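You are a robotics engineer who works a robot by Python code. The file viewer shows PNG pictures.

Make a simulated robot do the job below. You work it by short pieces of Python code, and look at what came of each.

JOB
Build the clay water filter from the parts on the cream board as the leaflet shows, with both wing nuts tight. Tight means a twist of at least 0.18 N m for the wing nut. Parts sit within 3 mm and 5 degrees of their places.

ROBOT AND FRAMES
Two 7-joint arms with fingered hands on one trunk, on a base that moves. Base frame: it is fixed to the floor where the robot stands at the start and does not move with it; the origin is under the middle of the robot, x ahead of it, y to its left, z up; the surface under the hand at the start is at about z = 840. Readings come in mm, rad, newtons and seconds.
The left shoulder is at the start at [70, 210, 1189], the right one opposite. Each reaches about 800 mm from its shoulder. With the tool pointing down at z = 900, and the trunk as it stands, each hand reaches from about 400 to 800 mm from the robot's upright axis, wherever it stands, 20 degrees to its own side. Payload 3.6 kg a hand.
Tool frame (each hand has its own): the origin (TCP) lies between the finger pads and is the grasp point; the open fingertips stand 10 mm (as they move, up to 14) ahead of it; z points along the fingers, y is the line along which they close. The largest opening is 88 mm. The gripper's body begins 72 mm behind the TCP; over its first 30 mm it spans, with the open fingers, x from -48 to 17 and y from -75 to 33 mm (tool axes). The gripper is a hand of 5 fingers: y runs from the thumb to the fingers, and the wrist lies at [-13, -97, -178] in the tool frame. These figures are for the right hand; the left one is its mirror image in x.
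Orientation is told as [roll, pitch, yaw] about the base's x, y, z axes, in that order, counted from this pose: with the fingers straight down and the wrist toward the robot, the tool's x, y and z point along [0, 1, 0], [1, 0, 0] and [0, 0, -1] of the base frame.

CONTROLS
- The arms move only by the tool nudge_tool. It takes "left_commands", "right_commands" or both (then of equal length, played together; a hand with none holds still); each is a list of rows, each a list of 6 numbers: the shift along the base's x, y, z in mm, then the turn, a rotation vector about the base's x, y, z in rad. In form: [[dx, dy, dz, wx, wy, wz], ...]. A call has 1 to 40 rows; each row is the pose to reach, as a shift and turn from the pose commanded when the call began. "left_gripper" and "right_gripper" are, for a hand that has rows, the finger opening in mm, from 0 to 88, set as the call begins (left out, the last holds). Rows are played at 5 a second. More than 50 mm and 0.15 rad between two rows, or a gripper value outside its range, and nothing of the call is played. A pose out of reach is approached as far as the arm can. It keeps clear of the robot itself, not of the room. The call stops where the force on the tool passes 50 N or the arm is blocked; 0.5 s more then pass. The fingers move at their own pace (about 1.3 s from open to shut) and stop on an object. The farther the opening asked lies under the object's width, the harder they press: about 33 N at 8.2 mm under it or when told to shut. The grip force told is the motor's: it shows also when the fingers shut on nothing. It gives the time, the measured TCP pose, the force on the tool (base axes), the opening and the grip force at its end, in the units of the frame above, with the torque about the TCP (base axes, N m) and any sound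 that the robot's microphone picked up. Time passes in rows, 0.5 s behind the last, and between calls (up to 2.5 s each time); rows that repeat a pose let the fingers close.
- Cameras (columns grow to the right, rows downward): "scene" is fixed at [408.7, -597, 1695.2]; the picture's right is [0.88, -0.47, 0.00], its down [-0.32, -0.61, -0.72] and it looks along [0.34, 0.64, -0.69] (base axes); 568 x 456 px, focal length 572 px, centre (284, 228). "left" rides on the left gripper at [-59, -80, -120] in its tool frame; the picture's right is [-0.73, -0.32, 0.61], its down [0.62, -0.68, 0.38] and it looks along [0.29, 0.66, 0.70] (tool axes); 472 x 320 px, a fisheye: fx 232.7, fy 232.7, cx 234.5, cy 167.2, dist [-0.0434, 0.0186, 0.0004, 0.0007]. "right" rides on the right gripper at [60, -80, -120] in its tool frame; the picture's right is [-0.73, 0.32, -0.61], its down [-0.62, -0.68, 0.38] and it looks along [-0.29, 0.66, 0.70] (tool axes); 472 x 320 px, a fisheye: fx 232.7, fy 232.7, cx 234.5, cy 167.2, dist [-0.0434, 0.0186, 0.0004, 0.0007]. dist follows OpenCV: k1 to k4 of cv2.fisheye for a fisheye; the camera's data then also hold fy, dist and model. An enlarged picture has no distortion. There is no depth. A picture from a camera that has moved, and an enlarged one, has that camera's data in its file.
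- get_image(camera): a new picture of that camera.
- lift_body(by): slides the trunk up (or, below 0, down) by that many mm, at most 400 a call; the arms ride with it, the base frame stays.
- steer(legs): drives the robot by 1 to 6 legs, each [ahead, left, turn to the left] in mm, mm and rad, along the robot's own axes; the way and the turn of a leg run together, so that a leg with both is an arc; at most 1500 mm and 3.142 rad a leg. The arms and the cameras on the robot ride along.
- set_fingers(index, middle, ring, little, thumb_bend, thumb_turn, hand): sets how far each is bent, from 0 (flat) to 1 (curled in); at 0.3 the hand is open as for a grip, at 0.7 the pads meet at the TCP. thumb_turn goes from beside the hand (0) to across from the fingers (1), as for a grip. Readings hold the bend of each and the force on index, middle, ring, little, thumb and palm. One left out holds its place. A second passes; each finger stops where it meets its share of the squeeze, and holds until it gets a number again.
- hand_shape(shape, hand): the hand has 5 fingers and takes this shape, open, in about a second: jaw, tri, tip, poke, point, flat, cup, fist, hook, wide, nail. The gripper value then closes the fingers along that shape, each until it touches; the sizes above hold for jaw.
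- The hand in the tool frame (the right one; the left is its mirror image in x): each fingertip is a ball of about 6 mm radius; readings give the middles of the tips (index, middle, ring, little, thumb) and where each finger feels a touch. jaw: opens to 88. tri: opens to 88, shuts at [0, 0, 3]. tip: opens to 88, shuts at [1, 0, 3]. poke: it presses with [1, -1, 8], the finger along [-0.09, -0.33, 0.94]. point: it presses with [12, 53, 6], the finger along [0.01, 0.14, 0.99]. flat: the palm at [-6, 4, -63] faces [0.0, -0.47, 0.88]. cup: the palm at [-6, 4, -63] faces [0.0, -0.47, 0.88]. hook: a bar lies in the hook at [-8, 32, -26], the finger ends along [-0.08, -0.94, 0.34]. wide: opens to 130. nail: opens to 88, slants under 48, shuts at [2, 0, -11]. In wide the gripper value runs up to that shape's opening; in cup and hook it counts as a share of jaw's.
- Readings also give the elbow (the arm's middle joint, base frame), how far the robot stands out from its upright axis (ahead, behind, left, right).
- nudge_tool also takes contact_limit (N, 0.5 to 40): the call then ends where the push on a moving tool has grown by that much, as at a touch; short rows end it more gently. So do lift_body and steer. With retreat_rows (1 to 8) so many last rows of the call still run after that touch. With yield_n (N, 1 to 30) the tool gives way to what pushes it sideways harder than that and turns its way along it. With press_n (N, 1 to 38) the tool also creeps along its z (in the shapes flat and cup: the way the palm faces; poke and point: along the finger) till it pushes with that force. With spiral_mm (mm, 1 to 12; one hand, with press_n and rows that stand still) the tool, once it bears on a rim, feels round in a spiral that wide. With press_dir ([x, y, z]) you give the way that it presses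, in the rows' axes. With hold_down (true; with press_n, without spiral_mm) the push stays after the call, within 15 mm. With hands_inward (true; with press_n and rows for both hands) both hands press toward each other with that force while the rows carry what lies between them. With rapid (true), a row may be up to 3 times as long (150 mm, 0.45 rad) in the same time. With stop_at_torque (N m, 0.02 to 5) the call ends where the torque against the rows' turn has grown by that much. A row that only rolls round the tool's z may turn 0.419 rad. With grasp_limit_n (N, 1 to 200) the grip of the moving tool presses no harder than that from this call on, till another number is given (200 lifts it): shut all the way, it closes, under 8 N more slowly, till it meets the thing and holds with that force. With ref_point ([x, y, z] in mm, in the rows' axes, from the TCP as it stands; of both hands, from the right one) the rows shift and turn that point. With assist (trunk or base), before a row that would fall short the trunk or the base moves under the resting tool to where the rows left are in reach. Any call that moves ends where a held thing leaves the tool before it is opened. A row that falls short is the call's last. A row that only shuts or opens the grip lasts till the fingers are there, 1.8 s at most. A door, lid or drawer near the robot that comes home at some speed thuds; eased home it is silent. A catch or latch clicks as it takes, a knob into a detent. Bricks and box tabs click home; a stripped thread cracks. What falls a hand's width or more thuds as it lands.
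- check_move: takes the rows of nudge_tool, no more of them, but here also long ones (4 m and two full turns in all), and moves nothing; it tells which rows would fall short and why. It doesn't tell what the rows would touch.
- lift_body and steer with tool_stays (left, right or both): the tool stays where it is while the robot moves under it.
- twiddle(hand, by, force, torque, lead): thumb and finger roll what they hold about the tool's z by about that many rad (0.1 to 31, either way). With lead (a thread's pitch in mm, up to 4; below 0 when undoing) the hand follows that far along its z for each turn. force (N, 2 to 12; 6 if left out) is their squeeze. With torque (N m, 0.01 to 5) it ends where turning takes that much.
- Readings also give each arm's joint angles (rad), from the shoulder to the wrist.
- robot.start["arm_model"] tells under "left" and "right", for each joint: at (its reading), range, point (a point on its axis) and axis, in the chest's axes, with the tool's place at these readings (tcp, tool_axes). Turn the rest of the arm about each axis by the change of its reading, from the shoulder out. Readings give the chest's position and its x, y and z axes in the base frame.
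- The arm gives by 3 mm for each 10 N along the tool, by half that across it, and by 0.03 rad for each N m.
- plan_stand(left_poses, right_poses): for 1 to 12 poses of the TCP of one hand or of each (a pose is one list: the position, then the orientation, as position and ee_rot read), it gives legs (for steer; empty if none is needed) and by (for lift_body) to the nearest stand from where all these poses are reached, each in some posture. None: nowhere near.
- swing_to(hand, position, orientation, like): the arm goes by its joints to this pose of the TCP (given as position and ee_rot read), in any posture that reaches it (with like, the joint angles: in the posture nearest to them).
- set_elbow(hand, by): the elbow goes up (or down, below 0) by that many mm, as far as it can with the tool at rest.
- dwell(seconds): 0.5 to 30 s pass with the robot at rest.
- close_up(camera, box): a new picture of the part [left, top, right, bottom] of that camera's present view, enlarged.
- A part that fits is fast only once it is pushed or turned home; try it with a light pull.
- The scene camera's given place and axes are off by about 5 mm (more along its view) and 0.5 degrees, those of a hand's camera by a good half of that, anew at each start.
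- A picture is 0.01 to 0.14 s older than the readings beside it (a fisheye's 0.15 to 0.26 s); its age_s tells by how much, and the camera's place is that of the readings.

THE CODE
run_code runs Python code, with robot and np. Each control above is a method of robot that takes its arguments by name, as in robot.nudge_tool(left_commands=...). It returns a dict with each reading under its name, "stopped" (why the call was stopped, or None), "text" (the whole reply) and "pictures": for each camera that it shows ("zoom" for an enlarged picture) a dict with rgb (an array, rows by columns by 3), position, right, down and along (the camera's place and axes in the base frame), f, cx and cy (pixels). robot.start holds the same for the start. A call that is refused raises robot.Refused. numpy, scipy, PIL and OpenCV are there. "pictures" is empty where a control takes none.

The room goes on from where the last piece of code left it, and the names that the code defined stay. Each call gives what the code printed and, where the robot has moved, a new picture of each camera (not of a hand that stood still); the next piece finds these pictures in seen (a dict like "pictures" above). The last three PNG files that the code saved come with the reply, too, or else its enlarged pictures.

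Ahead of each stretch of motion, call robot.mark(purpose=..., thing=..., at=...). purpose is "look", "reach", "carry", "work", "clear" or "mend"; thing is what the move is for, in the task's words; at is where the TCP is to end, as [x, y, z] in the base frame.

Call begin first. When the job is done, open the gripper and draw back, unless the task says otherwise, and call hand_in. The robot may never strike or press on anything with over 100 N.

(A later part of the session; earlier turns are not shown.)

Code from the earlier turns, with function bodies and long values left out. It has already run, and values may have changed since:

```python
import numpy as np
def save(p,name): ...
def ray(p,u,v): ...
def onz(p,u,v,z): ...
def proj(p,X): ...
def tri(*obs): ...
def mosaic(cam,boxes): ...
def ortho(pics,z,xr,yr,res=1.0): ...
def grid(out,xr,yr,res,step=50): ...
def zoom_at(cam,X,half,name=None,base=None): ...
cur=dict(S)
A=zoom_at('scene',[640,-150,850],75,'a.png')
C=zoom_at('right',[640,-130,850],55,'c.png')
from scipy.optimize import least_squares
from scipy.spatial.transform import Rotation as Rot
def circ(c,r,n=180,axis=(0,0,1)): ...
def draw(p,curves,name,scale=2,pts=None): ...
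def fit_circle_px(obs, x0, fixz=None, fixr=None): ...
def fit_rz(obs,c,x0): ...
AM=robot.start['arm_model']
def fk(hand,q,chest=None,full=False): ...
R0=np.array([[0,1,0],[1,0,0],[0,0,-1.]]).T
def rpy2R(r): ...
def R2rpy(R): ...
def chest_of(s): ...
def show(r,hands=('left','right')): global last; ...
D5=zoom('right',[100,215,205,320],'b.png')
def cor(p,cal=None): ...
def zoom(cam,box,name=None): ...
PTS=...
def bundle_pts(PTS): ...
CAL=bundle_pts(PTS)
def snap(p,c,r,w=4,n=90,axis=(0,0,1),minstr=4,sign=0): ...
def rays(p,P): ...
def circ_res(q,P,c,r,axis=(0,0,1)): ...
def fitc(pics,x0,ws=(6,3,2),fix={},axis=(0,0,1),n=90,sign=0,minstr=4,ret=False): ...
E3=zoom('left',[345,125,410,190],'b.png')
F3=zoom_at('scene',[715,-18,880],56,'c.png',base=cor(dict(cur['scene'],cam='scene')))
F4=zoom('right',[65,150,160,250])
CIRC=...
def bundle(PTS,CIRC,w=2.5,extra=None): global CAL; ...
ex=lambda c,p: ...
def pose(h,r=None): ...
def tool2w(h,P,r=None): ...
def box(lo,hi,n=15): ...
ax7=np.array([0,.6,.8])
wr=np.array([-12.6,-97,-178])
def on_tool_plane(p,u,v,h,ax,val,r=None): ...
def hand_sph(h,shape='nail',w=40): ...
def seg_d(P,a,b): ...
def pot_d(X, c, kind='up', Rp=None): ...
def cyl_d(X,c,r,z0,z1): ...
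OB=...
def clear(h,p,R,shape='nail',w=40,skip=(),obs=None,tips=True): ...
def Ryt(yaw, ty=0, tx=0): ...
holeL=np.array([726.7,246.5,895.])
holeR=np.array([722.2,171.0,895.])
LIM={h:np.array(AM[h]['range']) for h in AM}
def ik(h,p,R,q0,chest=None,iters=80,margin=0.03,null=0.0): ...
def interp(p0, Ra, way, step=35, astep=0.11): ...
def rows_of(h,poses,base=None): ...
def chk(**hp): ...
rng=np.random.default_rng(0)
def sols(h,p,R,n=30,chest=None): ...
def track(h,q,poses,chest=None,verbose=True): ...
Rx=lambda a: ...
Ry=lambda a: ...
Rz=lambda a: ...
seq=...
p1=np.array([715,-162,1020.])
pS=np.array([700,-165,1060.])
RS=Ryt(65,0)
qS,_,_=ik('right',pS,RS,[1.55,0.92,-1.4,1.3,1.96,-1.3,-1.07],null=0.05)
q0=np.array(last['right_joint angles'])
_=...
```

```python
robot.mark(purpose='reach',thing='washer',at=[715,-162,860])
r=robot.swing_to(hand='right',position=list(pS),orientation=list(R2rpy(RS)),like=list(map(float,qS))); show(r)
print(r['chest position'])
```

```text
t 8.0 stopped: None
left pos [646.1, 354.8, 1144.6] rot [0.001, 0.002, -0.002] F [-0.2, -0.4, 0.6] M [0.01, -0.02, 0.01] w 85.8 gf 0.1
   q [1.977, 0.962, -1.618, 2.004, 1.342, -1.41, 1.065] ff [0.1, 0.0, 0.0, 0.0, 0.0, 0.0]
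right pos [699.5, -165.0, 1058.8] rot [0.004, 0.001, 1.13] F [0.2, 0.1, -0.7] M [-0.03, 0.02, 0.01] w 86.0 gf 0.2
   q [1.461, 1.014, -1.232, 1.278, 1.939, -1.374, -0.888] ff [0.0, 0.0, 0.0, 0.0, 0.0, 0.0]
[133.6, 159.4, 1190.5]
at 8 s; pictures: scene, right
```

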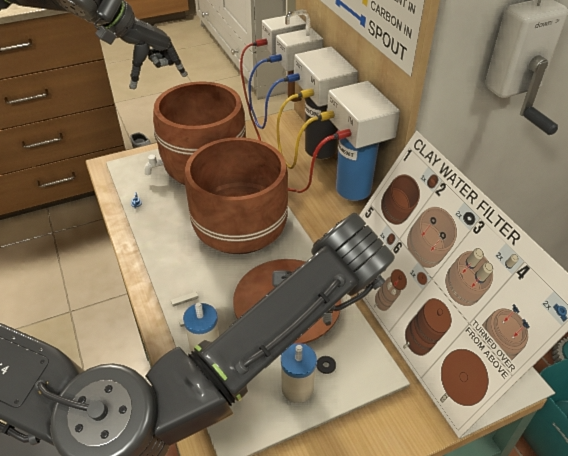

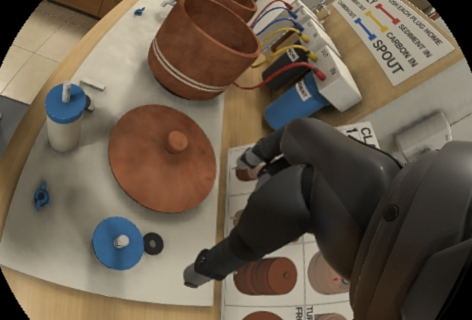

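```python
def zat(cam,X,half,name=None):
    return zoom_at(cam,X,half,name,base=cor(dict(cur[cam],cam=cam)))
K1=zat('right',[680,-170,900],42,'a.png')
K2=zat('right',[547,-20,920],45)
K3=zat('right',[725,208,1000],60)
K4=zat('right',[543,-136,868],27,'b.png')
CIRC['washR'][0].append(K1);CIRC['capR'][0].append(K1);CIRC['capL'][0].append(K2);CIRC['upi'][0].append(K3)
for n in ('washR','capR','capL','upi'):
    k=CIRC[n][0][-1]; c=CIRC[n][1]; print(n,c,fitc([k],c,fix={2:c[2],3:c[3]},ws=(8,4,2)))
draw(cor(K1),[circ(CIRC['washR'][1][:3],17.1),circ(CIRC['capR'][1][:3],27)],'a.png')
```

```text
Traceback (most recent call last):
  File "code27", line 10, in <module>
    k=CIRC[n][0][-1]; c=CIRC[n][1]; print(n,c,fitc([k],c,fix={2:c[2],3:c[3]},ws=(8,4,2)))
                                              ~~~~^^^^^^^^^^^^^^^^^^^^^^^^^^^^^^^^^^^^^^
  File "code17", line 40, in fitc
    s=least_squares(res,x[free],loss='cauchy',f_scale=0.3); x[free]=s.x
  File "code17", line 39, in res
    return np.concatenate([circ_res(q,P,z[:3],z[3],axis) for q,P in obs])
           ~~~~~~~~~~~~~~^^^^^^^^^^^^^^^^^^^^^^^^^^^^^^^^^^^^^^^^^^^^^^^^
ValueError: need at least one array to concatenate
at 8 s; pictures: a.png, b.png
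```

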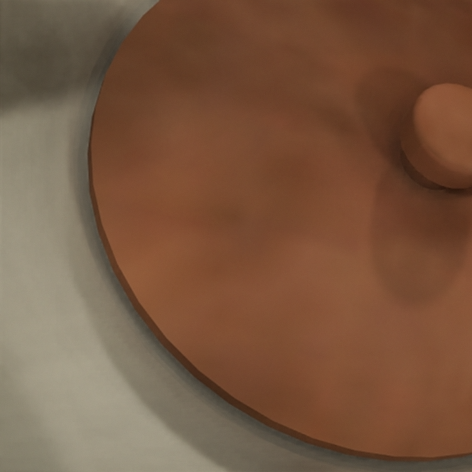

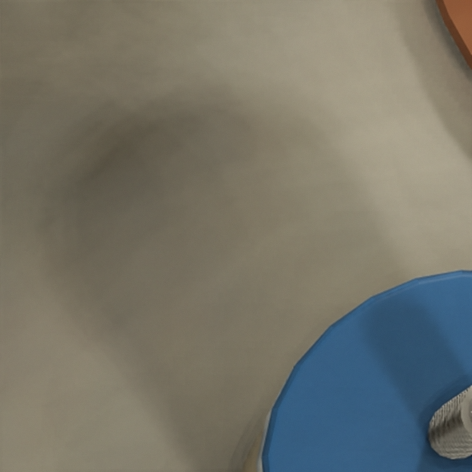

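```python
for n in ('washR','capR','capL','upi'): CIRC[n][0].pop()
def fresh(cam):
    p=robot.get_image(camera=cam)['pictures'][cam]; p['cam']=cam; cur[cam]=p; return p
def zat(cam,X,half,name=None):
    return zoom_at(cam,X,half,name,base=cor(fresh(cam)))
K1=zat('right',[680,-170,900],42,'a.png')
K2=zat('right',[547,-20,920],45)
K3=zat('right',[725,208,1000],60)
K4=zat('right',[543,-136,868],27,'b.png')
CIRC['washR'][0].append(K1);CIRC['capR'][0].append(K1);CIRC['capL'][0].append(K2);CIRC['upi'][0].append(K3)
for n in ('washR','capR','capL','upi'):
    k=CIRC[n][0][-1]; c=CIRC[n][1]; print(n,c,fitc([k],c,fix={2:c[2],3:c[3]},ws=(8,4,2)))
draw(cor(K1),[circ(CIRC['washR'][1][:3],17.1),circ(CIRC['capR'][1][:3],27)],'a.png')
```

```text
washR [ 714.77 -161.67  857.99   17.23] (array([ 712.  , -165.24,  857.99,   17.23]), [(76, 0.18)])
capR [ 649.49 -181.21  950.01   27.01] (array([ 647.54, -185.12,  950.01,   27.01]), [(90, 0.08)])
capL [547.51 -39.82 950.03  26.99] (array([545.58, -44.14, 950.03,  26.99]), [(79, 0.14)])
upi [ 724.96  208.6  1014.27   86.31] (array([ 722.45,  203.37, 1014.27,   86.31]), [(90, 0.2)])
at 8 s; pictures: b.png, a.png
```

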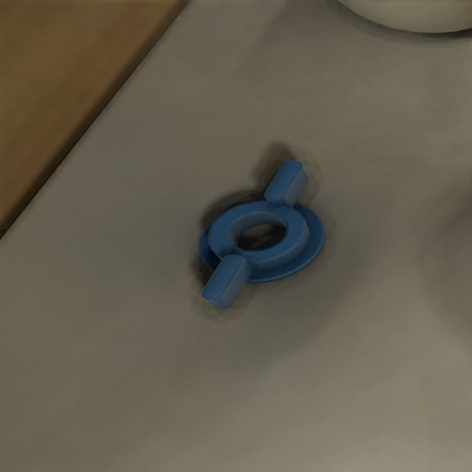

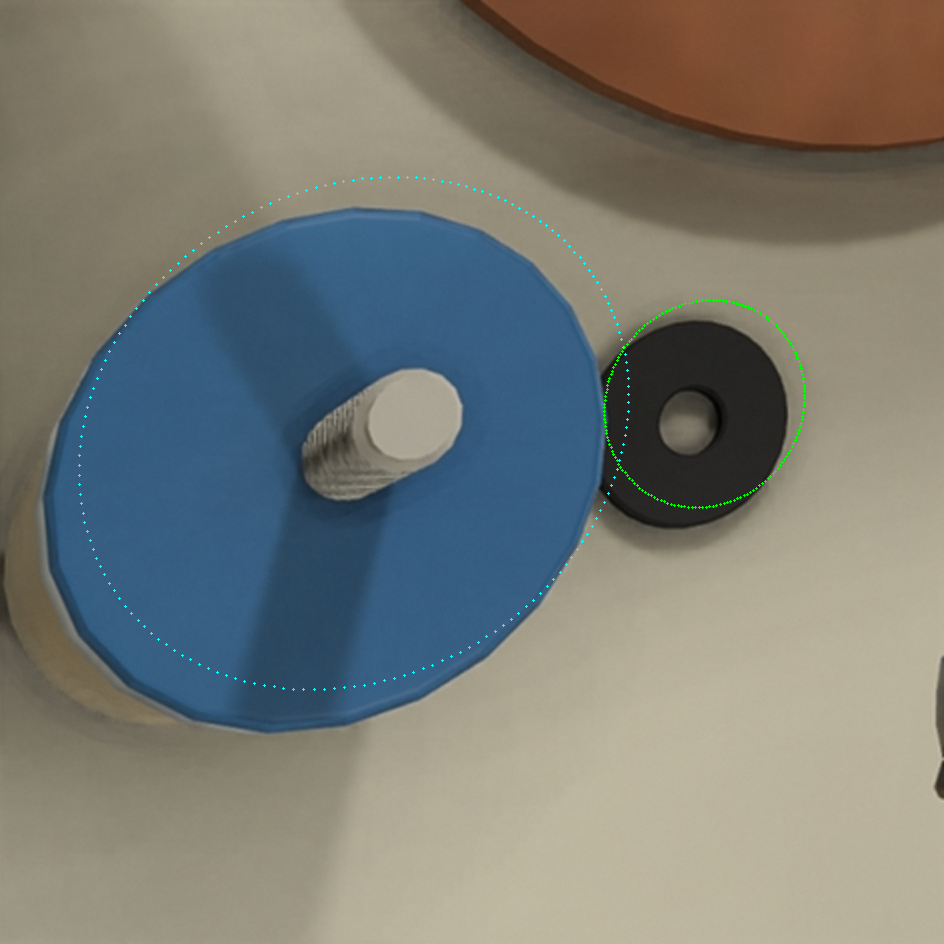

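```python
EDG={}
def edges(n,p,c,ws=(8,4,2)):
    key=(n,id(p))
    if key not in EDG:
        try:
            x,info,obs=fitc([p],c,fix={2:c[2],3:c[3]},ws=ws,ret=True,n=60)
            q,P=obs[0]; rr=np.abs(circ_res(q,P,x[:3],x[3])); P=P[rr<max(0.5,2.5*np.median(rr))]
            EDG[key]=P
        except Exception as e: EDG[key]=np.zeros((0,2))
    return EDG[key]
# keep the earlier pictures' edges from their present good fit
for n in CIRC:
    for p in CIRC[n][0]:
        if not any(p is k for k in (K1,K2,K3)):
            c=CIRC[n][1]; P=snap(p,c[:3],c[3],2.5,60); rr=np.abs(circ_res(cor(p),P,c[:3],c[3])); EDG[(n,id(p))]=P[rr<0.8]
def pose_adj(p,d):
    q=dict(p); q['position']=p['position']+d[:3]; R=Rot.from_rotvec(d[3:]/1000).as_matrix()
    for k in ('right','down','along'): q[k]=R@p[k]
    return q
def bundle(PTS,CIRC,extra=None,verbose=True):
    global CAL
    pn=list(PTS); X0=[tri(*[(cor(p),u,v) for p,u,v in PTS[n]])[0] for n in pn]
    cn=list(CIRC); obs={n:[(p,edges(n,p,CIRC[n][1])) for p in CIRC[n][0]] for n in cn}
    allp=[p for n in pn for p,_,_ in PTS[n]]+[p for n in cn for p in CIRC[n][0]]
    keyf=lambda p:(p['cam'],)+tuple(np.round(p['position'],1))
    keys=sorted({keyf(p) for p in allp if p['cam']!='scene'})
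    k0=18+3*len(pn); k1=k0+4*len(cn)
    def res(x,rep=False):
        cal={'scene':x[:6],'left':x[6:12],'right':x[12:18]}; out=[];cache={}
        def cq(p):
            if id(p) not in cache:
                q=cor(p,cal)
                if p['cam']!='scene':
                    i=keys.index(keyf(p)); q=pose_adj(q,x[k1+6*i:k1+6*i+6])
                cache[id(p)]=q
            return cache[id(p)]
        for i,n in enumerate(pn):
            X=x[18+3*i:21+3*i]
            for p,u,v in PTS[n]:
                o,d=ray(cq(p),u,v); out.append(np.cross(d,X-o)/0.7)
        cc={}
        for i,n in enumerate(cn):
            c=x[k0+4*i:k0+4*i+4]; cc[n]=c; rp=[]
            for p,P in obs[n]:
                if len(P):
                    e=circ_res(cq(p),P,c[:3],c[3]); out.append(e/1.0); rp.append(round(float(np.median(np.abs(e))),2))
            if rep: print(n,c,rp)
        if extra: out.append(np.array(extra(cc,{n:x[18+3*i:21+3*i] for i,n in enumerate(pn)})))
        out.append(x[:6]/[3,3,6,6,6,6]);out.append(x[6:18]/np.tile([2,2,3.5,3.5,3.5,3.5],2))
        out.append(x[k1:]/np.tile([.4,.4,.4,1.2,1.2,1.2],len(keys)))
        return np.concatenate(out)
    s=least_squares(res,np.r_[CAL['scene'],CAL['left'],CAL['right'],np.ravel(X0),np.ravel([CIRC[n][1] for n in cn]),np.zeros(6*len(keys))],max_nfev=15)
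    x=s.x; CAL={'scene':x[:6],'left':x[6:12],'right':x[12:18]}
    for i,n in enumerate(cn): CIRC[n]=(CIRC[n][0],x[k0+4*i:k0+4*i+4].copy())
    res(x,verbose)
    if verbose:
        for i,n in enumerate(pn): print(n,x[18+3*i:21+3*i])
        print(x[k1:].reshape(-1,6))
    print(CAL)
PTS['nut1'].append((K4,259,233))
PTS['stemR'].append((K1,207.5,206.5))
import time;t=time.time();bundle(PTS,CIRC,extra=ex);print(time.time()-t)
```

```text
upi [ 726.57  205.91 1013.83   86.34] [0.04, 0.03, 0.18, 0.12, 0.08, 0.08, 0.04, 0.12]
lpi [ 738.27  429.45 1023.85   82.27] [0.06, 0.08, 0.07, 0.17]
washL [552.49  25.28 865.24  17.14] [0.15, 0.23, 0.17]
washR [ 716.47 -164.48  857.35   17.23] [0.21, 0.38, 0.1, 0.22, 0.12]
capR [ 651.34 -184.12  949.42   27.02] [0.11, 0.14, 0.18, 0.17, 0.12, 0.09]
capL [549.11 -42.63 949.39  27.04] [0.14, 0.27, 0.08, 0.12, 0.13, 0.14]
holeL [728.25 243.71 894.61   5.9 ] [0.12, 0.12]
nut1 [ 544.46 -139.14  867.85]
stemR [ 651.3  -184.23  979.55]
washR [ 716.39 -164.49  858.35]
stemL [549.38 -42.88 978.52]
washL [551.95  25.06 866.83]
nut2 [555.88 374.93 867.97]
tap [621.07 435.62 919.97]
holeL [728.03 243.38 894.68]
barA1 [580.3   78.55 861.86]
barA2 [530.64  82.02 861.35]
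[[-0.17  0.05  0.02  0.04 -0.03  0.07]
 [ 0.24 -0.14 -0.06 -0.33 -0.75  0.11]
 [-0.28 -0.15  0.28  0.02 -0.05  0.33]
 [ 0.11  0.08 -0.38  0.57  0.7   0.15]
 [ 0.11  0.19  0.21  0.29 -0.98 -0.5 ]]
{'scene': array([ 1.07,  3.11,  4.46, -7.08, -3.27, -5.43]), 'left': array([ 1.71, -2.04,  3.9 ,  4.64, -3.01, -4.61]), 'right': array([ 3.38, -0.22, -1.59, -0.42,  1.27, -0.77])}
16.6766140460968
at 8 s; pictures: none, as the robot has not moved
```

```python
OB.update({'upper':lambda X:pot_d(X,np.array([726.6,205.9,1013.8])),'lower':lambda X:pot_d(X,np.array([738.3,429.5,1023.9]),'low'),
 'candR':lambda X:np.minimum(cyl_d(X,(651.3,-184.1),27,855,950),cyl_d(X,(651.3,-184.1),5,855,980)),
 'candL':lambda X:np.minimum(cyl_d(X,(549.1,-42.6),27,855,950),cyl_d(X,(549.1,-42.6),5,855,980)),
 'lid':lambda X:np.minimum(cyl_d(X,(717,-22),99,855,880),cyl_d(X,(717,-22),16,855,916))})
ZB=854.4
from scipy.interpolate import PchipInterpolator
from scipy.spatial.transform import RotationSpline, Slerp
def path(h,way,n=None,step=40,astep=0.12,ease=True,start=None):
    p0,Ra=start or pose(h); P=np.array([p0]+[np.array(w[0],float) for w in way]); Rs=[Ra]+[w[1] for w in way]
    d=[max(np.linalg.norm(P[i+1]-P[i])/step,np.linalg.norm(Rot.from_matrix(Rs[i+1]@Rs[i].T).as_rotvec())/astep,1e-3) for i in range(len(way))]
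    s=np.r_[0,np.cumsum(d)]
    f=PchipInterpolator(s,P) if len(way)>1 else (lambda t:P[0]+np.outer(t/s[-1],P[1]-P[0]))
    sl=Slerp(s,Rot.from_matrix(np.array(Rs)))
    # resample by real arc length
    tt=np.linspace(0,s[-1],400); PP=f(tt); RR=sl(tt)
    ds=np.maximum(np.linalg.norm(np.diff(PP,axis=0),axis=1)/step,(RR[1:]*RR[:-1].inv()).magnitude()/astep); L=np.r_[0,np.cumsum(ds)]
    nmin=int(np.ceil(L[-1]))+(2 if ease and L[-1]>2 else 0); n=max(n or 0,nmin,1)
    if ease and n>=4:
        wts=np.ones(n); wts[0]=0.55; wts[-1]=0.35; wts[-2]=0.7
    else: wts=np.ones(n)
    t=np.interp(np.cumsum(wts)/wts.sum()*L[-1],L,tt); t=np.clip(t,0,s[-1])
    return list(zip(f(t),sl(t).as_matrix()))
def minclear(h,poses,shape='nail',w=44,skip=()):
    o=[min((v[0],k,v[1],i) for k,v in clear(h,p,R,shape,w,skip).items()) for i,(p,R) in enumerate(poses)]; return min(o)
def plan(step=40,astep=0.12,ease=True,**hw):
    ps={h:path(h,w,step=step,astep=astep,ease=ease) for h,w in hw.items()}; n=max(len(v) for v in ps.values())
    return {h:path(h,w,n,step=step,astep=astep,ease=ease) for h,w in hw.items()}
def go(ps,check=True,**kw):
    a={h+'_commands':rows_of(h,p) for h,p in ps.items()}
    if check:
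        c=robot.check_move(**a)
        if 'every row is in reach' not in c['text']: print('NOT MOVED:',c['text']); return None
    r=robot.nudge_tool(**a,**kw); show(r,list(ps)); return r
wR=np.array([716.5,-164.5]); wL=np.array([552.5,25.3])
ps=plan(right=[([*wR,990],Ryt(75)),([*wR,890],Ryt(75))],left=[([575,130,1080],Ryt(-25)),([*wL,990],Ryt(-45)),([*wL,905],Ryt(-45))])
print({h:(len(p),minclear(h,p,w=60)) for h,p in ps.items()})
chk(**ps);
```

```text
{'right': (14, (6.5, 'lid', 44, 13)), 'left': (14, (10.9, 'candL', 42, 13))}
every row is in reach
left fingertips at the last pose, as now bent (base frame): [[586.0, -8.0, 905.0], [555.0, 33.0, 946.0], [563.0, 45.0, 952.0], [568.0, 52.0, 958.0], [517.0, 61.0, 905.0]]
right fingertips at the last pose, as now bent (base frame): [[729.0, -118.0, 889.0], [723.0, -170.0, 931.0], [736.0, -176.0, 937.0], [744.0, -179.0, 943.0], [704.0, -213.0, 890.0]]
at 8 s; pictures: scene
```

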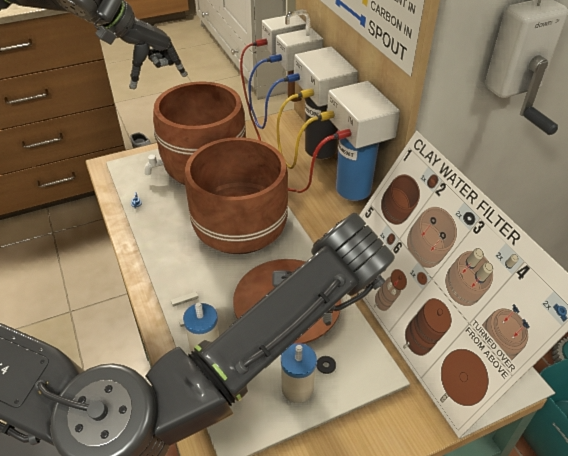

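```python
robot.mark(purpose='reach',thing='washers',at=[716.5,-164.5,890])
r=go(ps,left_gripper=44,right_gripper=44)
print(r['right_fingertips'],r['left_fingertips'])
M1=zat('right',[716.5,-164.5,872],55,'a.png')
M2=zat('left',[552.5,25.3,880],55,'b.png')
c=CIRC['washR'][1];print(c,fitc([M1],c,fix={2:c[2],3:c[3]},ws=(10,4,2)))
c=CIRC['washL'][1];print(c,fitc([M2],c,fix={2:c[2],3:c[3]},ws=(10,4,2)))
```

```text
t 12.0 stopped: None
right pos [717.9, -165.6, 890.2] rot [0.001, 0.001, 1.315] F [-0.8, 0.0, 0.3] M [-0.04, 0.01, 0.0] w 43.8 gf 0.0
   q [1.276, 0.848, -1.431, 0.962, 2.101, -1.208, -1.389] ff [0.0, 0.1, 0.1, 0.0, 0.0, 0.0]
left pos [553.0, 24.9, 906.0] rot [-0.006, 0.003, -0.785] F [-0.6, -0.4, 0.3] M [-0.01, -0.05, 0.0] w 43.9 gf 0.1
   q [1.653, 0.093, -1.983, 1.847, 0.846, -0.878, 1.339] ff [0.0, 0.0, 0.1, 0.1, 0.0, 0.1]
TEXT: left joints allow a turn about the tool's z of: [0.524, -1.222] | right joints allow a turn about the tool's z of: [3.142, -0.175]
[[0.9, 27.9, -10.7], [-7.0, -2.8, -40.5], [-20.3, -6.1, -46.5], [-32.1, -7.5, -52.3], [0.9, -28.7, -11.3]] [[0.1, 27.4, -10.7], [6.7, -3.1, -39.0], [21.0, -6.1, -46.4], [30.0, -7.3, -51.8], [-0.5, -29.4, -10.3]]
[ 716.47 -164.48  857.35   17.23] (array([ 716.88, -165.2 ,  857.35,   17.23]), [(71, 0.13)])
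[552.49  25.28 865.24  17.14] (array([550.22,  25.38, 865.24,  17.14]), [(77, 0.16)])
at 12 s; pictures: scene, right, left, a.png, b.png
```

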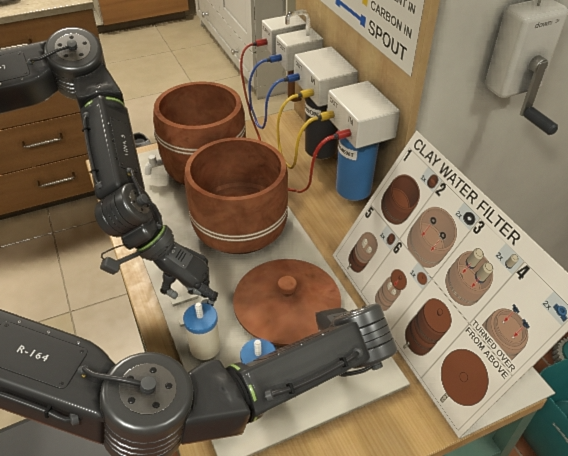

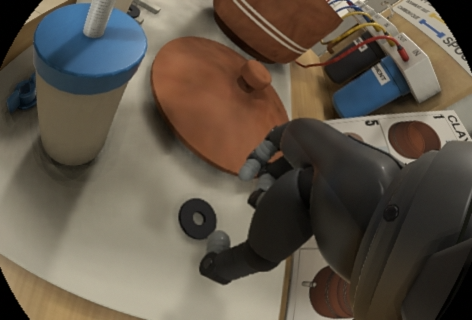

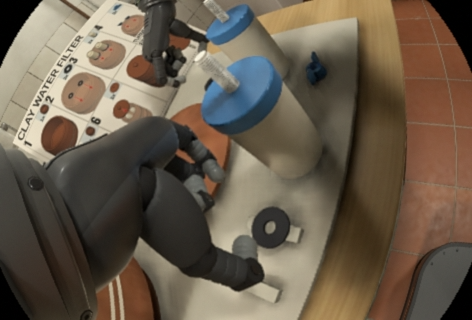

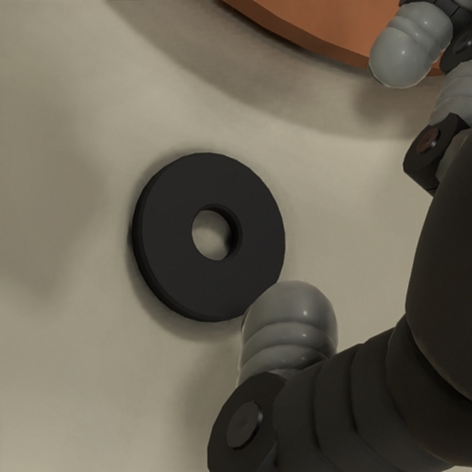

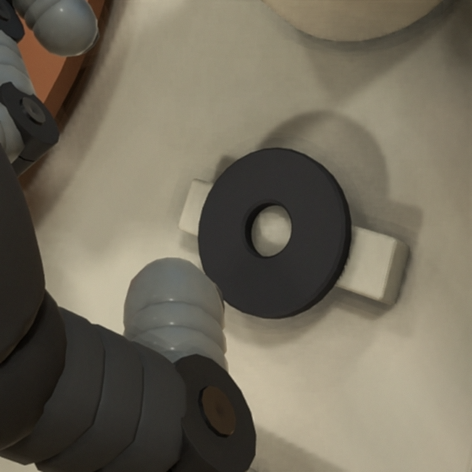

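```python
M3=zat('left',[549,-43,950],60); M4=zat('right',[651,-184,950],65); M5=zat('left',[651,-184,950],40)
M6=zat('scene',[726,206,1000],60)
CIRC['washR'][0].append(M1);CIRC['washL'][0].append(M2);CIRC['capL'][0].append(M3);CIRC['capR'][0].append(M4)
for n,p in (('washR',M1),('washL',M2),('capL',M3),('capR',M4)): print(n,len(edges(n,p,CIRC[n][1],ws=(12,5,2))))
bundle(PTS,CIRC,extra=ex)
draw(cor(M3),[circ(CIRC['capL'][1][:3],27)],'a.png',scale=1,pts=EDG[('capL',id(M3))])
draw(cor(M4),[circ(CIRC['capR'][1][:3],27)],'b.png',scale=1,pts=EDG[('capR',id(M4))])
M7=zat('left',[717,-165,930],55,'c.png')
```

```text
washR 46
washL 53
capL 29
capR 3
upi [ 727.24  206.98 1012.74   86.53] [0.05, 0.03, 0.24, 0.13, 0.09, 0.08, 0.05, 0.13]
lpi [ 739.18  431.09 1022.7    82.45] [0.06, 0.09, 0.09, 0.19]
washL [552.56  26.04 863.85  17.2 ] [0.16, 0.21, 0.22, 0.2]
washR [ 716.75 -164.34  856.02   17.28] [0.22, 0.38, 0.08, 0.22, 0.15, 0.16]
capR [ 651.47 -183.93  948.35   27.08] [0.12, 0.14, 0.21, 0.15, 0.14, 0.08, 0.03]
capL [549.14 -42.06 948.33  27.1 ] [0.14, 0.3, 0.08, 0.12, 0.13, 0.14, 0.12]
holeL [728.89 244.84 893.24   5.91] [0.12, 0.11]
nut1 [ 544.37 -138.78  866.58]
stemR [ 651.44 -184.03  978.55]
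washR [ 716.65 -164.33  857.04]
stemL [549.46 -42.29 977.47]
washL [552.02  25.8  865.49]
nut2 [556.22 376.47 866.68]
tap [621.66 437.34 918.61]
holeL [728.67 244.51 893.32]
barA1 [580.47  79.4  860.5 ]
barA2 [530.7   82.93 859.99]
[[-0.38 -0.12  0.04 -0.16  0.3  -0.17]
 [ 0.32  0.05  0.05 -0.11 -0.28  0.18]
 [ 0.26 -0.17 -0.13 -0.32 -0.73  0.07]
 [-0.46 -0.25  0.37  0.07  0.19  0.39]
 [ 0.11  0.21 -0.3   0.62  0.58  0.1 ]
 [ 0.32  0.14  0.05  0.05 -1.34 -0.81]
 [-0.17  0.18 -0.04  0.2   0.3   0.21]]
{'scene': array([ 0.81,  3.04,  3.53, -7.35, -2.8 , -4.74]), 'left': array([ 0.58, -1.24,  4.91,  4.91, -2.  , -4.18]), 'right': array([ 3.02, -0.49, -1.37, -1.13,  1.12, -0.39])}
at 12 s; pictures: a.png, b.png, c.png
```

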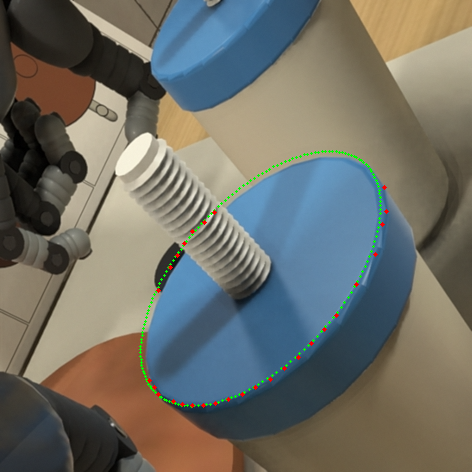

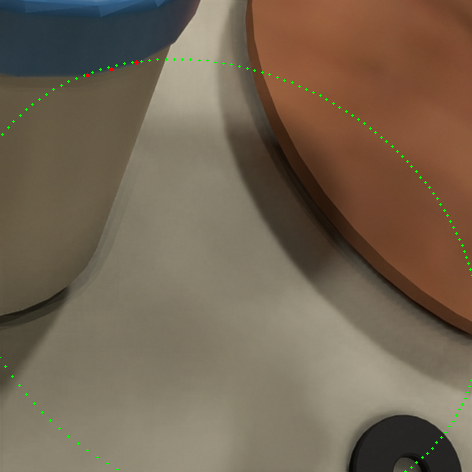

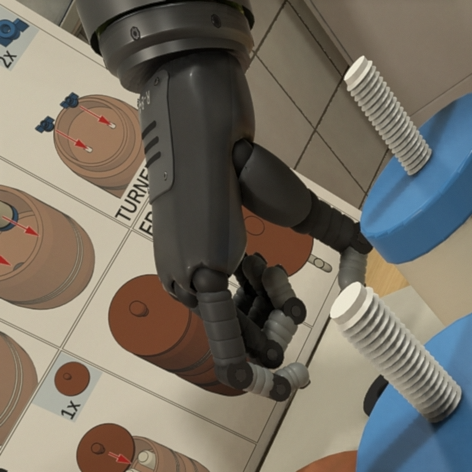

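```python
CIRC['capR'][0].pop()
for n,(u,v,xx) in dict(iMCP=(208,283,8),iPIP=(237,377,8),iDIP=(282,389,5),itip=(298,375,1),mPIP=(272,353,-8),tIP=(355,232,0),tMP=(305,207,0),ttip=(352,275,0),knuck=(160,270,-10),back=(143,130,-12)).items():
    print(n,on_tool_plane(M7,u,v,'right',0,xx))
print(on_tool_plane(M1,243,425,'right',0,9))
def hand_sph(h,shape='nail',w=40):
    s=[[64,-89,-130,21],[40,-75,-130,12],[-12.6,-97,-178,55],[*(wr+35*ax7),42]]
    for t in (60,78):
        for q in circ(wr+t*ax7,30,12,ax7): s.append([*q,8])
    for x in (-36,-15,6):
        s+= [[x,-32,-98,14],[x,-10,-88,14],[x,10,-78,14]]
    if shape=='nail':
        s+=[[0,-35,-70,14],[0,-42,-50,12],[0,-24-w/2,-26,10],[0,-w/2-6,-11,6.5]]
        s+=[[7,25,-62,11],[5,30+w*0.25,-36,9],[3,14+w*0.5,-18,8],[0,w/2+6,-11,6.5]]
        for x,dz in ((-9,4),(-24,0),(-40,-5)):
            s+=[[x,20,-60+dz,10],[x,17,-38+dz,9],[x,-5,-38+dz,9]]
    else:
        s+=[[0,-35,-70,14],[0,-w*0.1-34,-50,12],[0,-w*0.3-22,-25,10],[0,-w/2-6,0,7]]
        for x,dz in ((5,2),(-9,3),(-23,0),(-38,-14)):
            s+=[[x,25,-62+dz/2,11],[x,22+w*0.25,-36+dz,9],[x,10+w*0.45,-16+dz,8],[x,w/2+6,dz,7]]
    s=np.array(s,float)
    if h=='left': s[:,0]*=-1
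    return s
OB['upper']=lambda X:pot_d(X,np.array([727.2,207,1012.7]))
print(clear('right',np.array([716.7,-164.3,848]),Ryt(75),w=44))
print(clear('left',np.array([552.5,26,856]),Ryt(-45),w=44))
holeL=np.array([728.9,244.8,893.2]); holeR=fitc([E3],[724.4,169.3,893.2,6],ws=(6,2),n=30,fix={2:893.2})[0][:3]; print(holeR)
for tx in (4,6,8,10,12):
    best=sorted([(clear('right',holeL+Ryt(yaw,ty,tx)@[0,0,5]+[0,0,2.5],Ryt(yaw,ty,tx),tips=False,w=42,obs={'upper':lambda X:np.where(X[:,2]>925,OB['upper'](X),99)})['upper'],yaw,ty) for yaw in range(0,100,10) for ty in range(-4,20,2)],reverse=True)[:5]
    print(tx,best)
```

```text
iMCP [  8.    25.14 -65.96]
iPIP [  8.    49.54 -36.71]
iDIP [  5.    39.31 -15.24]
itip [  1.    27.23 -10.34]
mPIP [ -8.    24.44 -23.25]
tIP [  0.   -48.71 -21.03]
tMP [  0.   -37.25 -46.35]
ttip [  0.   -31.76 -11.66]
knuck [-10.    28.81 -80.  ]
back [ -12.    -12.33 -109.4 ]
[  9.   -47.14 -26.17]
{'upper': (227.9, 42), 'lower': (445.5, 42), 'candR': (11.2, 34), 'candL': (154.8, 41), 'lid': (-4.3, 42), 'tap': (540.6, 42), 'back': (89.5, 52)}
{'upper': (102.6, 29), 'lower': (256.6, 2), 'candR': (156.1, 42), 'candL': (10.2, 42), 'lid': (33.6, 42), 'tap': (297.4, 2), 'back': (258.0, 52)}
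[724.17 169.34 893.2 ]
4 [((6.7, 51), 70, 10), ((6.7, 2), 60, 12), ((5.7, 51), 70, 12), ((5.6, 0), 70, 8), ((5.4, 0), 60, 10)]
6 [((9.4, 51), 60, 12), ((9.4, 0), 60, 10), ((9.1, 0), 50, 12), ((8.3, 2), 50, 14), ((8.0, 2), 60, 14)]
8 [((12.4, 2), 40, 14), ((12.0, 41), 50, 14), ((11.5, 41), 50, 12), ((10.1, 0), 30, 14), ((9.9, 0), 40, 12)]
10 [((13.5, 0), 30, 14), ((13.2, 2), 40, 16), ((12.9, 41), 40, 14), ((12.4, 2), 30, 16), ((12.3, 41), 40, 12)]
12 [((15.2, 41), 30, 16), ((15.2, 2), 20, 16), ((14.6, 0), 20, 14), ((14.5, 41), 30, 14), ((13.7, 41), 30, 12)]
at 12 s; pictures: none, as the robot has not moved
```

```python
N1=zat('right',[717,-21,870],85,'a.png')
N2=zat('left',[705,-110,865],40,'b.png')
lidpx=[(284,76),(150,110),(80,180),(64,250),(110,350),(200,405),(290,424),(400,398),(480,320),(503,235),(470,150),(380,95)]
lidpx2=[(47,20),(70,85),(130,143),(200,170),(270,173),(335,145),(366,90),(350,30)]
x,e=fit_circle_px([(cor(F3),lidpx),(cor(C),lidpx2)],[717,-21,868,97]);print(x,e)
LD=fitc([F3,C,N1,F4,A,D5],x,ws=(4,2));print(LD)
draw(cor(N1),[circ(LD[0][:3],LD[0][3])],'a.png')
draw(cor(N2),[circ(LD[0][:3],LD[0][3],720),circ([*LD[0][:2],853.2],LD[0][3],720)],'b.png')
```

```text
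[720.44 -18.46 869.24  98.21] 1.222753299887933
(array([719.65, -18.47, 868.63,  98.43]), [(88, 0.07), (59, 0.48), (28, 0.48), (89, 0.23), (38, 0.09), (33, 0.3)])
at 12 s; pictures: a.png, b.png
```

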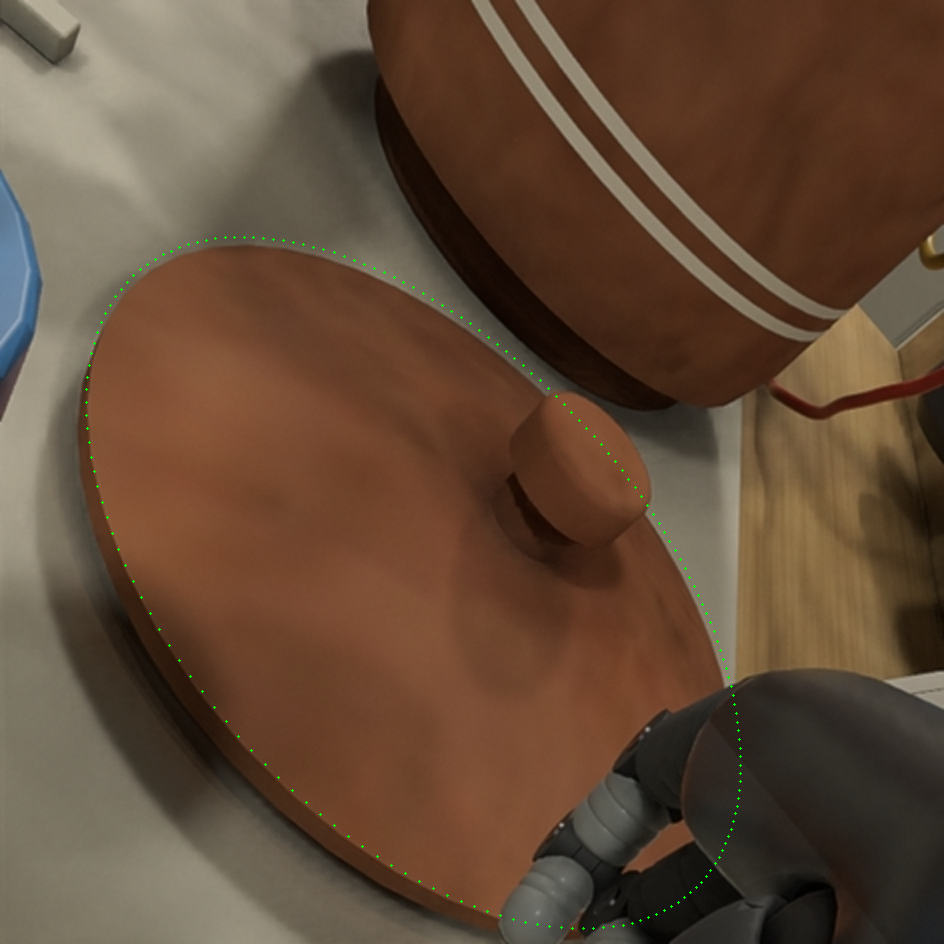

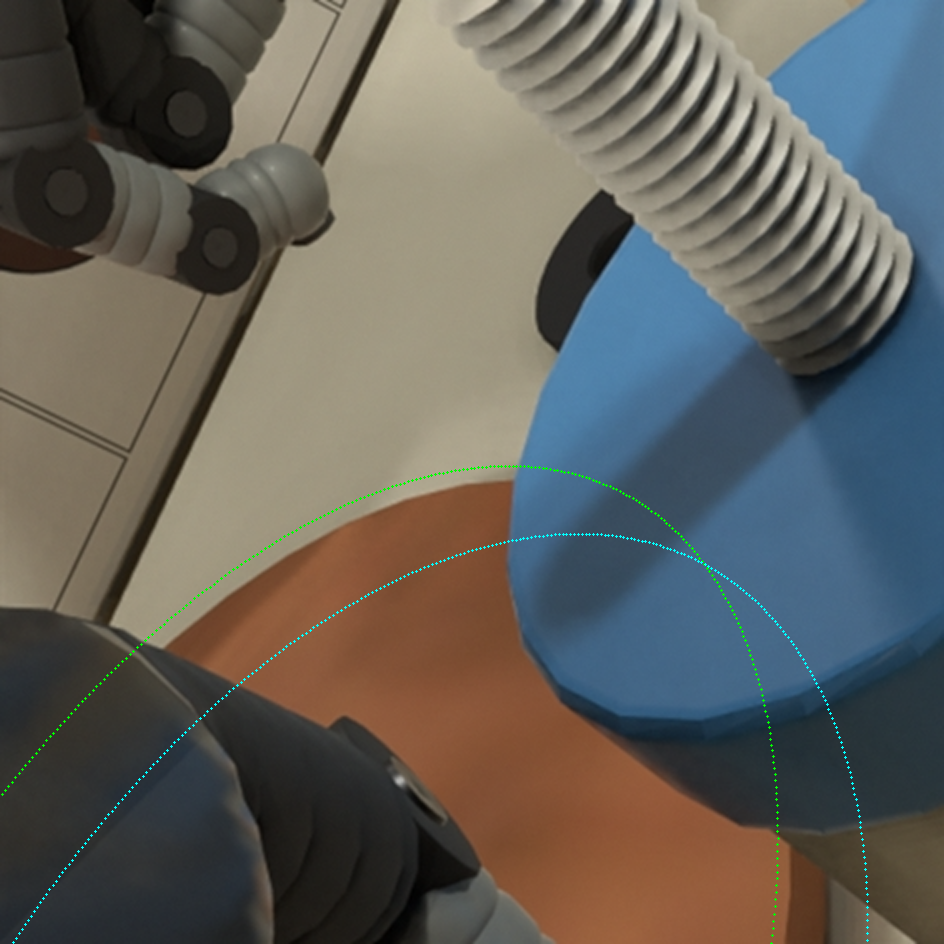

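```python
OB['lid']=lambda X:np.minimum(np.minimum(cyl_d(X,(719.7,-18),98,855,867),cyl_d(X,(719.7,-18),65,855,882)),cyl_d(X,(719.7,-18),16,855,916))
Rg=Ryt(62); tgt=np.array([716.8,-164.5,0])-Rg@[1.3,-0.4,0]
robot.mark(purpose='reach',thing='washer',at=[716,-165,849])
r=go({'right':path('right',[([tgt[0],tgt[1],868],Rg),([tgt[0],tgt[1],857],Rg)],step=12,astep=0.08)},contact_limit=4)
M1=zat('right',[716.5,-164.5,856],50,'a.png')
c=CIRC['washR'][1];print(c,fitc([M1],c,fix={2:c[2],3:c[3]},ws=(10,4,2)))
print(tool2w('right',np.array(r['right_fingertips'])[[0,4]]))
```

```text
t 14.0 stopped: None
right pos [717.7, -162.7, 857.9] rot [-0.001, -0.003, 1.083] F [0.4, -0.3, -0.8] M [0.0, 0.03, 0.0] w 43.8 gf 0.1
   q [1.196, 0.904, -1.435, 1.08, 2.054, -0.977, -1.173] ff [0.0, 0.0, 0.1, 0.0, 0.1, 0.0]
TEXT: right joints allow a turn about the tool's z of: [0.524, -0.524]
[ 716.75 -164.34  856.02   17.28] (array([ 714.91, -164.82,  856.02,   17.28]), [(58, 0.14)])
[[ 729.96 -137.66  868.68]
 [ 703.43 -187.66  869.11]]
at 14 s; pictures: scene, right, a.png
```

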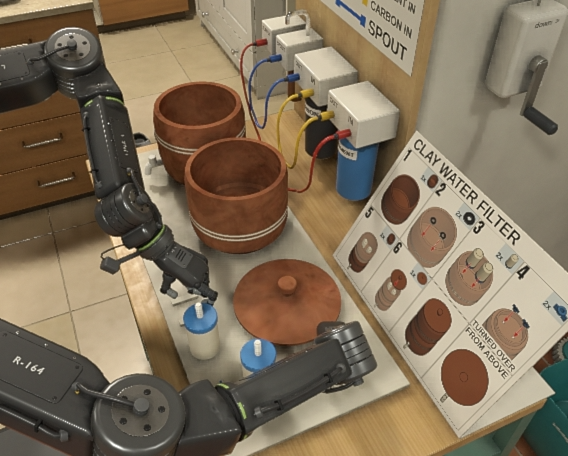

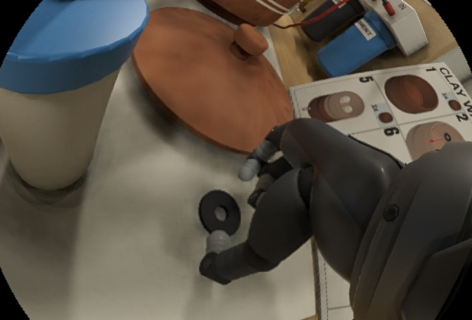

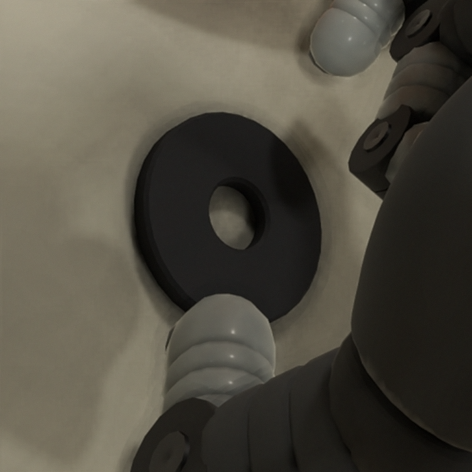

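```python
d=Rg@[0,-2.3,0]
r=robot.nudge_tool(right_commands=[[d[0],d[1],-3,0,0,0]]*6,press_n=3); show(r,['right'])
print(tool2w('right',np.array(r['right_fingertips'])[[0,4]]))
M1=zat('right',[716.5,-164.5,856],50,'a.png')
c=CIRC['washR'][1];print(c,fitc([M1],c,fix={2:c[2],3:c[3]},ws=(10,4,2)))
```

```text
t 15.6 stopped: None
right pos [716.5, -164.3, 848.6] rot [0.001, -0.006, 1.086] F [-1.9, 0.7, 0.0] M [-0.01, -0.02, 0.01] w 43.8 gf 0.1
   q [1.173, 0.894, -1.428, 1.058, 2.059, -0.97, -1.199] ff [0.1, 0.0, 0.0, 0.0, 0.0, 0.0]
TEXT: right joints allow a turn about the tool's z of: [0.524, -0.524]
[[ 728.69 -139.26  859.47]
 [ 702.31 -189.34  859.73]]
[ 716.75 -164.34  856.02   17.28] (array([ 716.29, -165.11,  856.02,   17.28]), [(57, 0.15)])
at 16 s; pictures: scene, right, a.png
```

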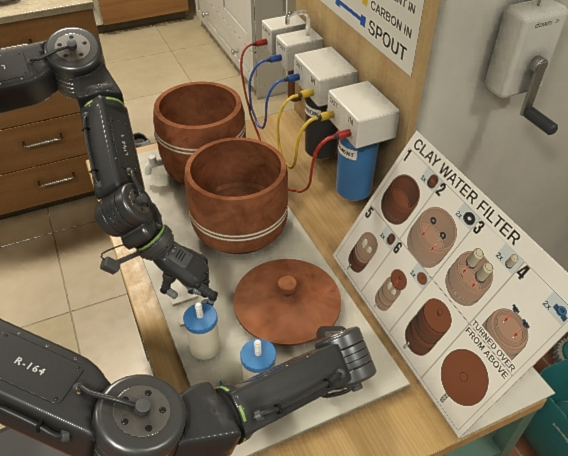

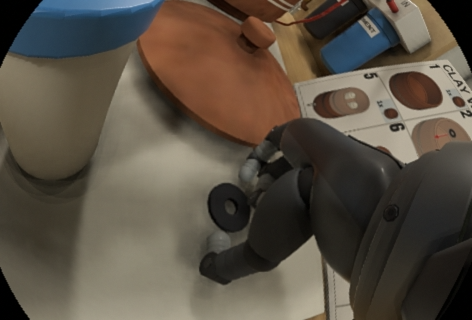

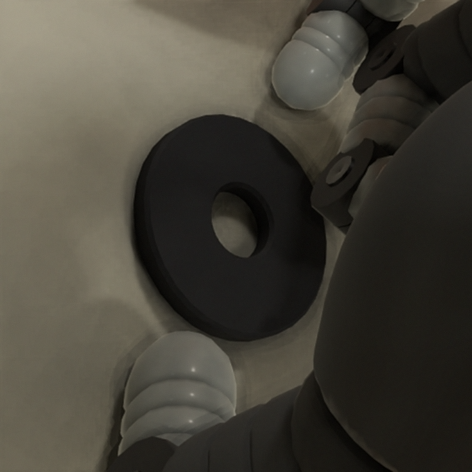

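```python
Z6=[0,0,0,0,0,0]
robot.mark(purpose='work',thing='washer',at=[716.5,-164.3,847])
r=robot.nudge_tool(right_commands=[Z6]*3,press_n=3); show(r,['right'])
r=robot.nudge_tool(right_commands=[Z6]*6,press_n=3,right_gripper=0,grasp_limit_n=5); show(r,['right'])
print(r['right_fingertips'])
M1=zat('right',[716.5,-164.5,856],50,'a.png')
```

```text
t 16.3 stopped: None
right pos [715.8, -163.9, 848.2] rot [-0.001, -0.002, 1.084] F [0.2, 0.6, 2.7] M [-0.05, 0.03, -0.01] w 43.8 gf 0.2
   q [1.171, 0.895, -1.428, 1.059, 2.058, -0.967, -1.197] ff [0.2, 0.0, 0.0, 0.0, 3.2, 0.1]
TEXT: right joints allow a turn about the tool's z of: [0.524, -0.524]
t 18.1 stopped: None
right pos [716.0, -164.0, 848.4] rot [-0.001, -0.004, 1.084] F [2.1, -0.9, 3.7] M [-0.02, -0.01, -0.01] w 27.9 gf 5.1
   q [1.169, 0.895, -1.424, 1.059, 2.058, -0.969, -1.199] ff [7.5, 0.1, 0.0, 0.1, 6.3, 0.0]
TEXT: right joints allow a turn about the tool's z of: [0.524, -0.524]
[[1.3, 20.5, -9.8], [-6.5, -2.9, -44.2], [-21.1, -5.8, -51.8], [-29.8, -7.4, -56.3], [1.0, -21.2, -11.1]]
at 18 s; pictures: scene, right, a.png
```

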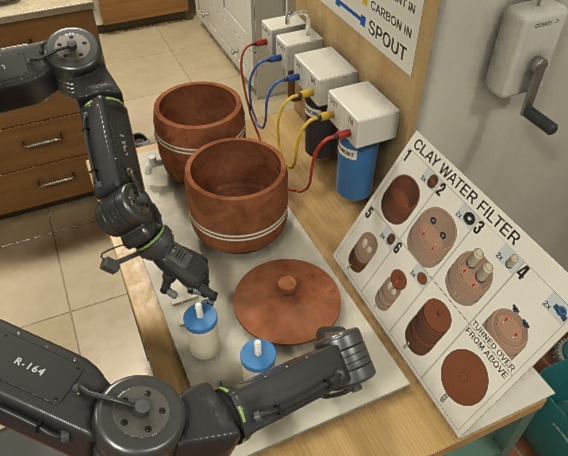

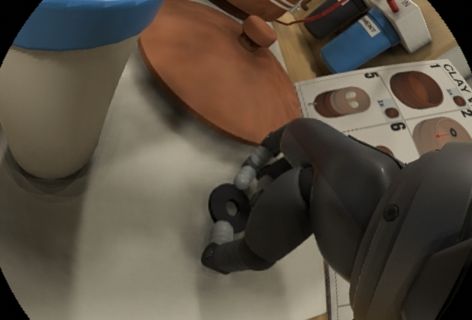

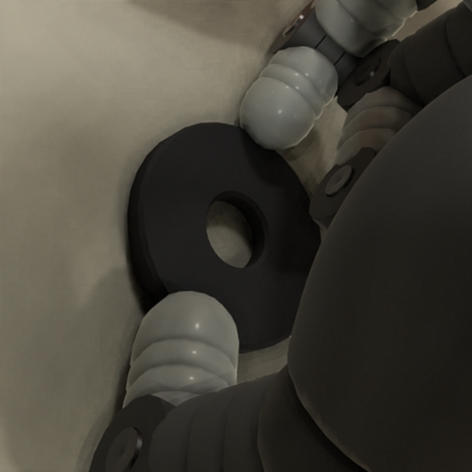

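```python
robot.mark(purpose='carry',thing='washer',at=[716,-164,900])
r=robot.nudge_tool(right_commands=[[0,0,z,0,0,0] for z in (4,12,20,28,38,50)]); show(r,['right'])
print(r['right_fingertips'])
def zt(h,Pt,half,name=None,cam=None):
    return zat(cam or h,tool2w(h,Pt)[0],half,name)
M1=zt('right',[0,0,-7],45,'a.png')
M2=zt('right',[0,0,-7],27,'b.png',cam='left')
```

```text
t 19.9 stopped: None
right pos [715.8, -164.2, 895.9] rot [-0.001, -0.002, 1.084] F [0.5, -0.6, -0.2] M [0.07, 0.0, 0.01] w 27.3 gf 5.1
   q [1.246, 0.951, -1.407, 1.157, 2.014, -1.031, -1.094] ff [5.3, 0.1, 0.0, 0.0, 5.4, 0.0]
TEXT: right joints allow a turn about the tool's z of: [2.967, -0.524]
[[1.2, 18.8, -9.8], [-7.4, -2.5, -47.0], [-21.0, -4.9, -53.7], [-31.3, -4.6, -58.0], [1.0, -21.2, -11.1]]
at 20 s; pictures: scene, right, a.png, b.png
```

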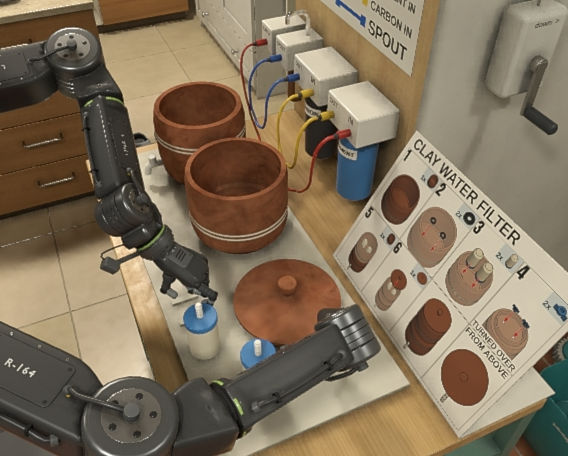

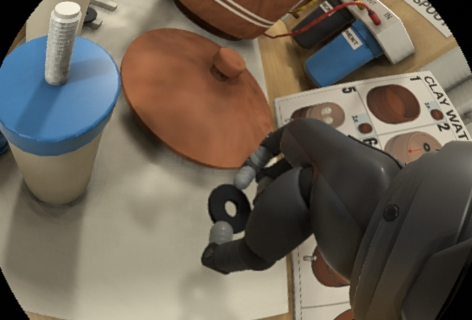

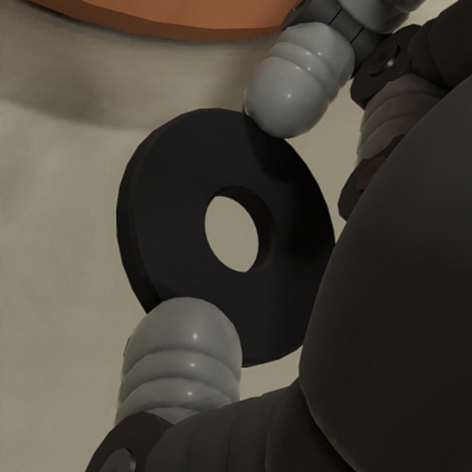

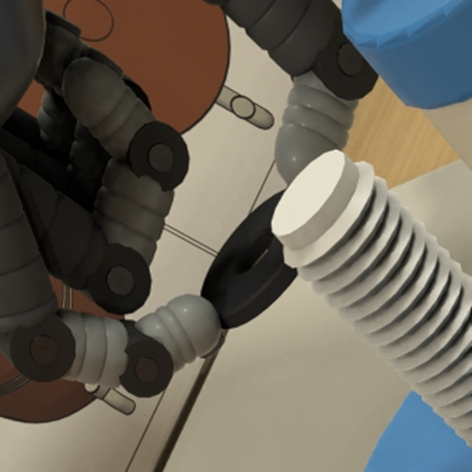

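```python
Rg=Ryt(-45); tgt=np.array([552.4,26.0,0])-Rg@[-0.7,-0.8,0]
robot.mark(purpose='reach',thing='washer',at=[552,26,856])
r=go({'left':path('left',[([tgt[0],tgt[1],875],Rg),([tgt[0],tgt[1],856],Rg)],step=12,astep=0.08)},contact_limit=3)
M2=zat('left',[552.5,26,863],50,'a.png')
c=CIRC['washL'][1];f=fitc([M2],c,fix={2:c[2],3:c[3]},ws=(10,4,2));print(c,f)
p,R=pose('left');print('in tool',R.T@(f[0][:3]-p),r['left_fingertips'])
```

```text
t 22.4 stopped: None
left pos [553.6, 26.8, 857.8] rot [0.005, -0.003, -0.786] F [-0.8, 0.3, -1.0] M [0.01, 0.02, -0.01] w 43.9 gf 0.1
   q [1.55, 0.077, -2.042, 1.791, 0.712, -0.857, 1.382] ff [0.1, 0.0, 0.0, 0.1, 0.0, 0.0]
TEXT: left joints allow a turn about the tool's z of: [0.698, -1.222]
[552.56  26.04 863.85  17.2 ] (array([552.  ,  25.86, 863.85,  17.2 ]), [(55, 0.13)])
in tool [-1.77 -0.44 -6.06] [[0.1, 27.4, -10.7], [6.7, -3.1, -39.0], [21.0, -6.1, -46.4], [30.0, -7.3, -51.8], [-0.5, -29.4, -10.3]]
at 22 s; pictures: scene, left, a.png
```

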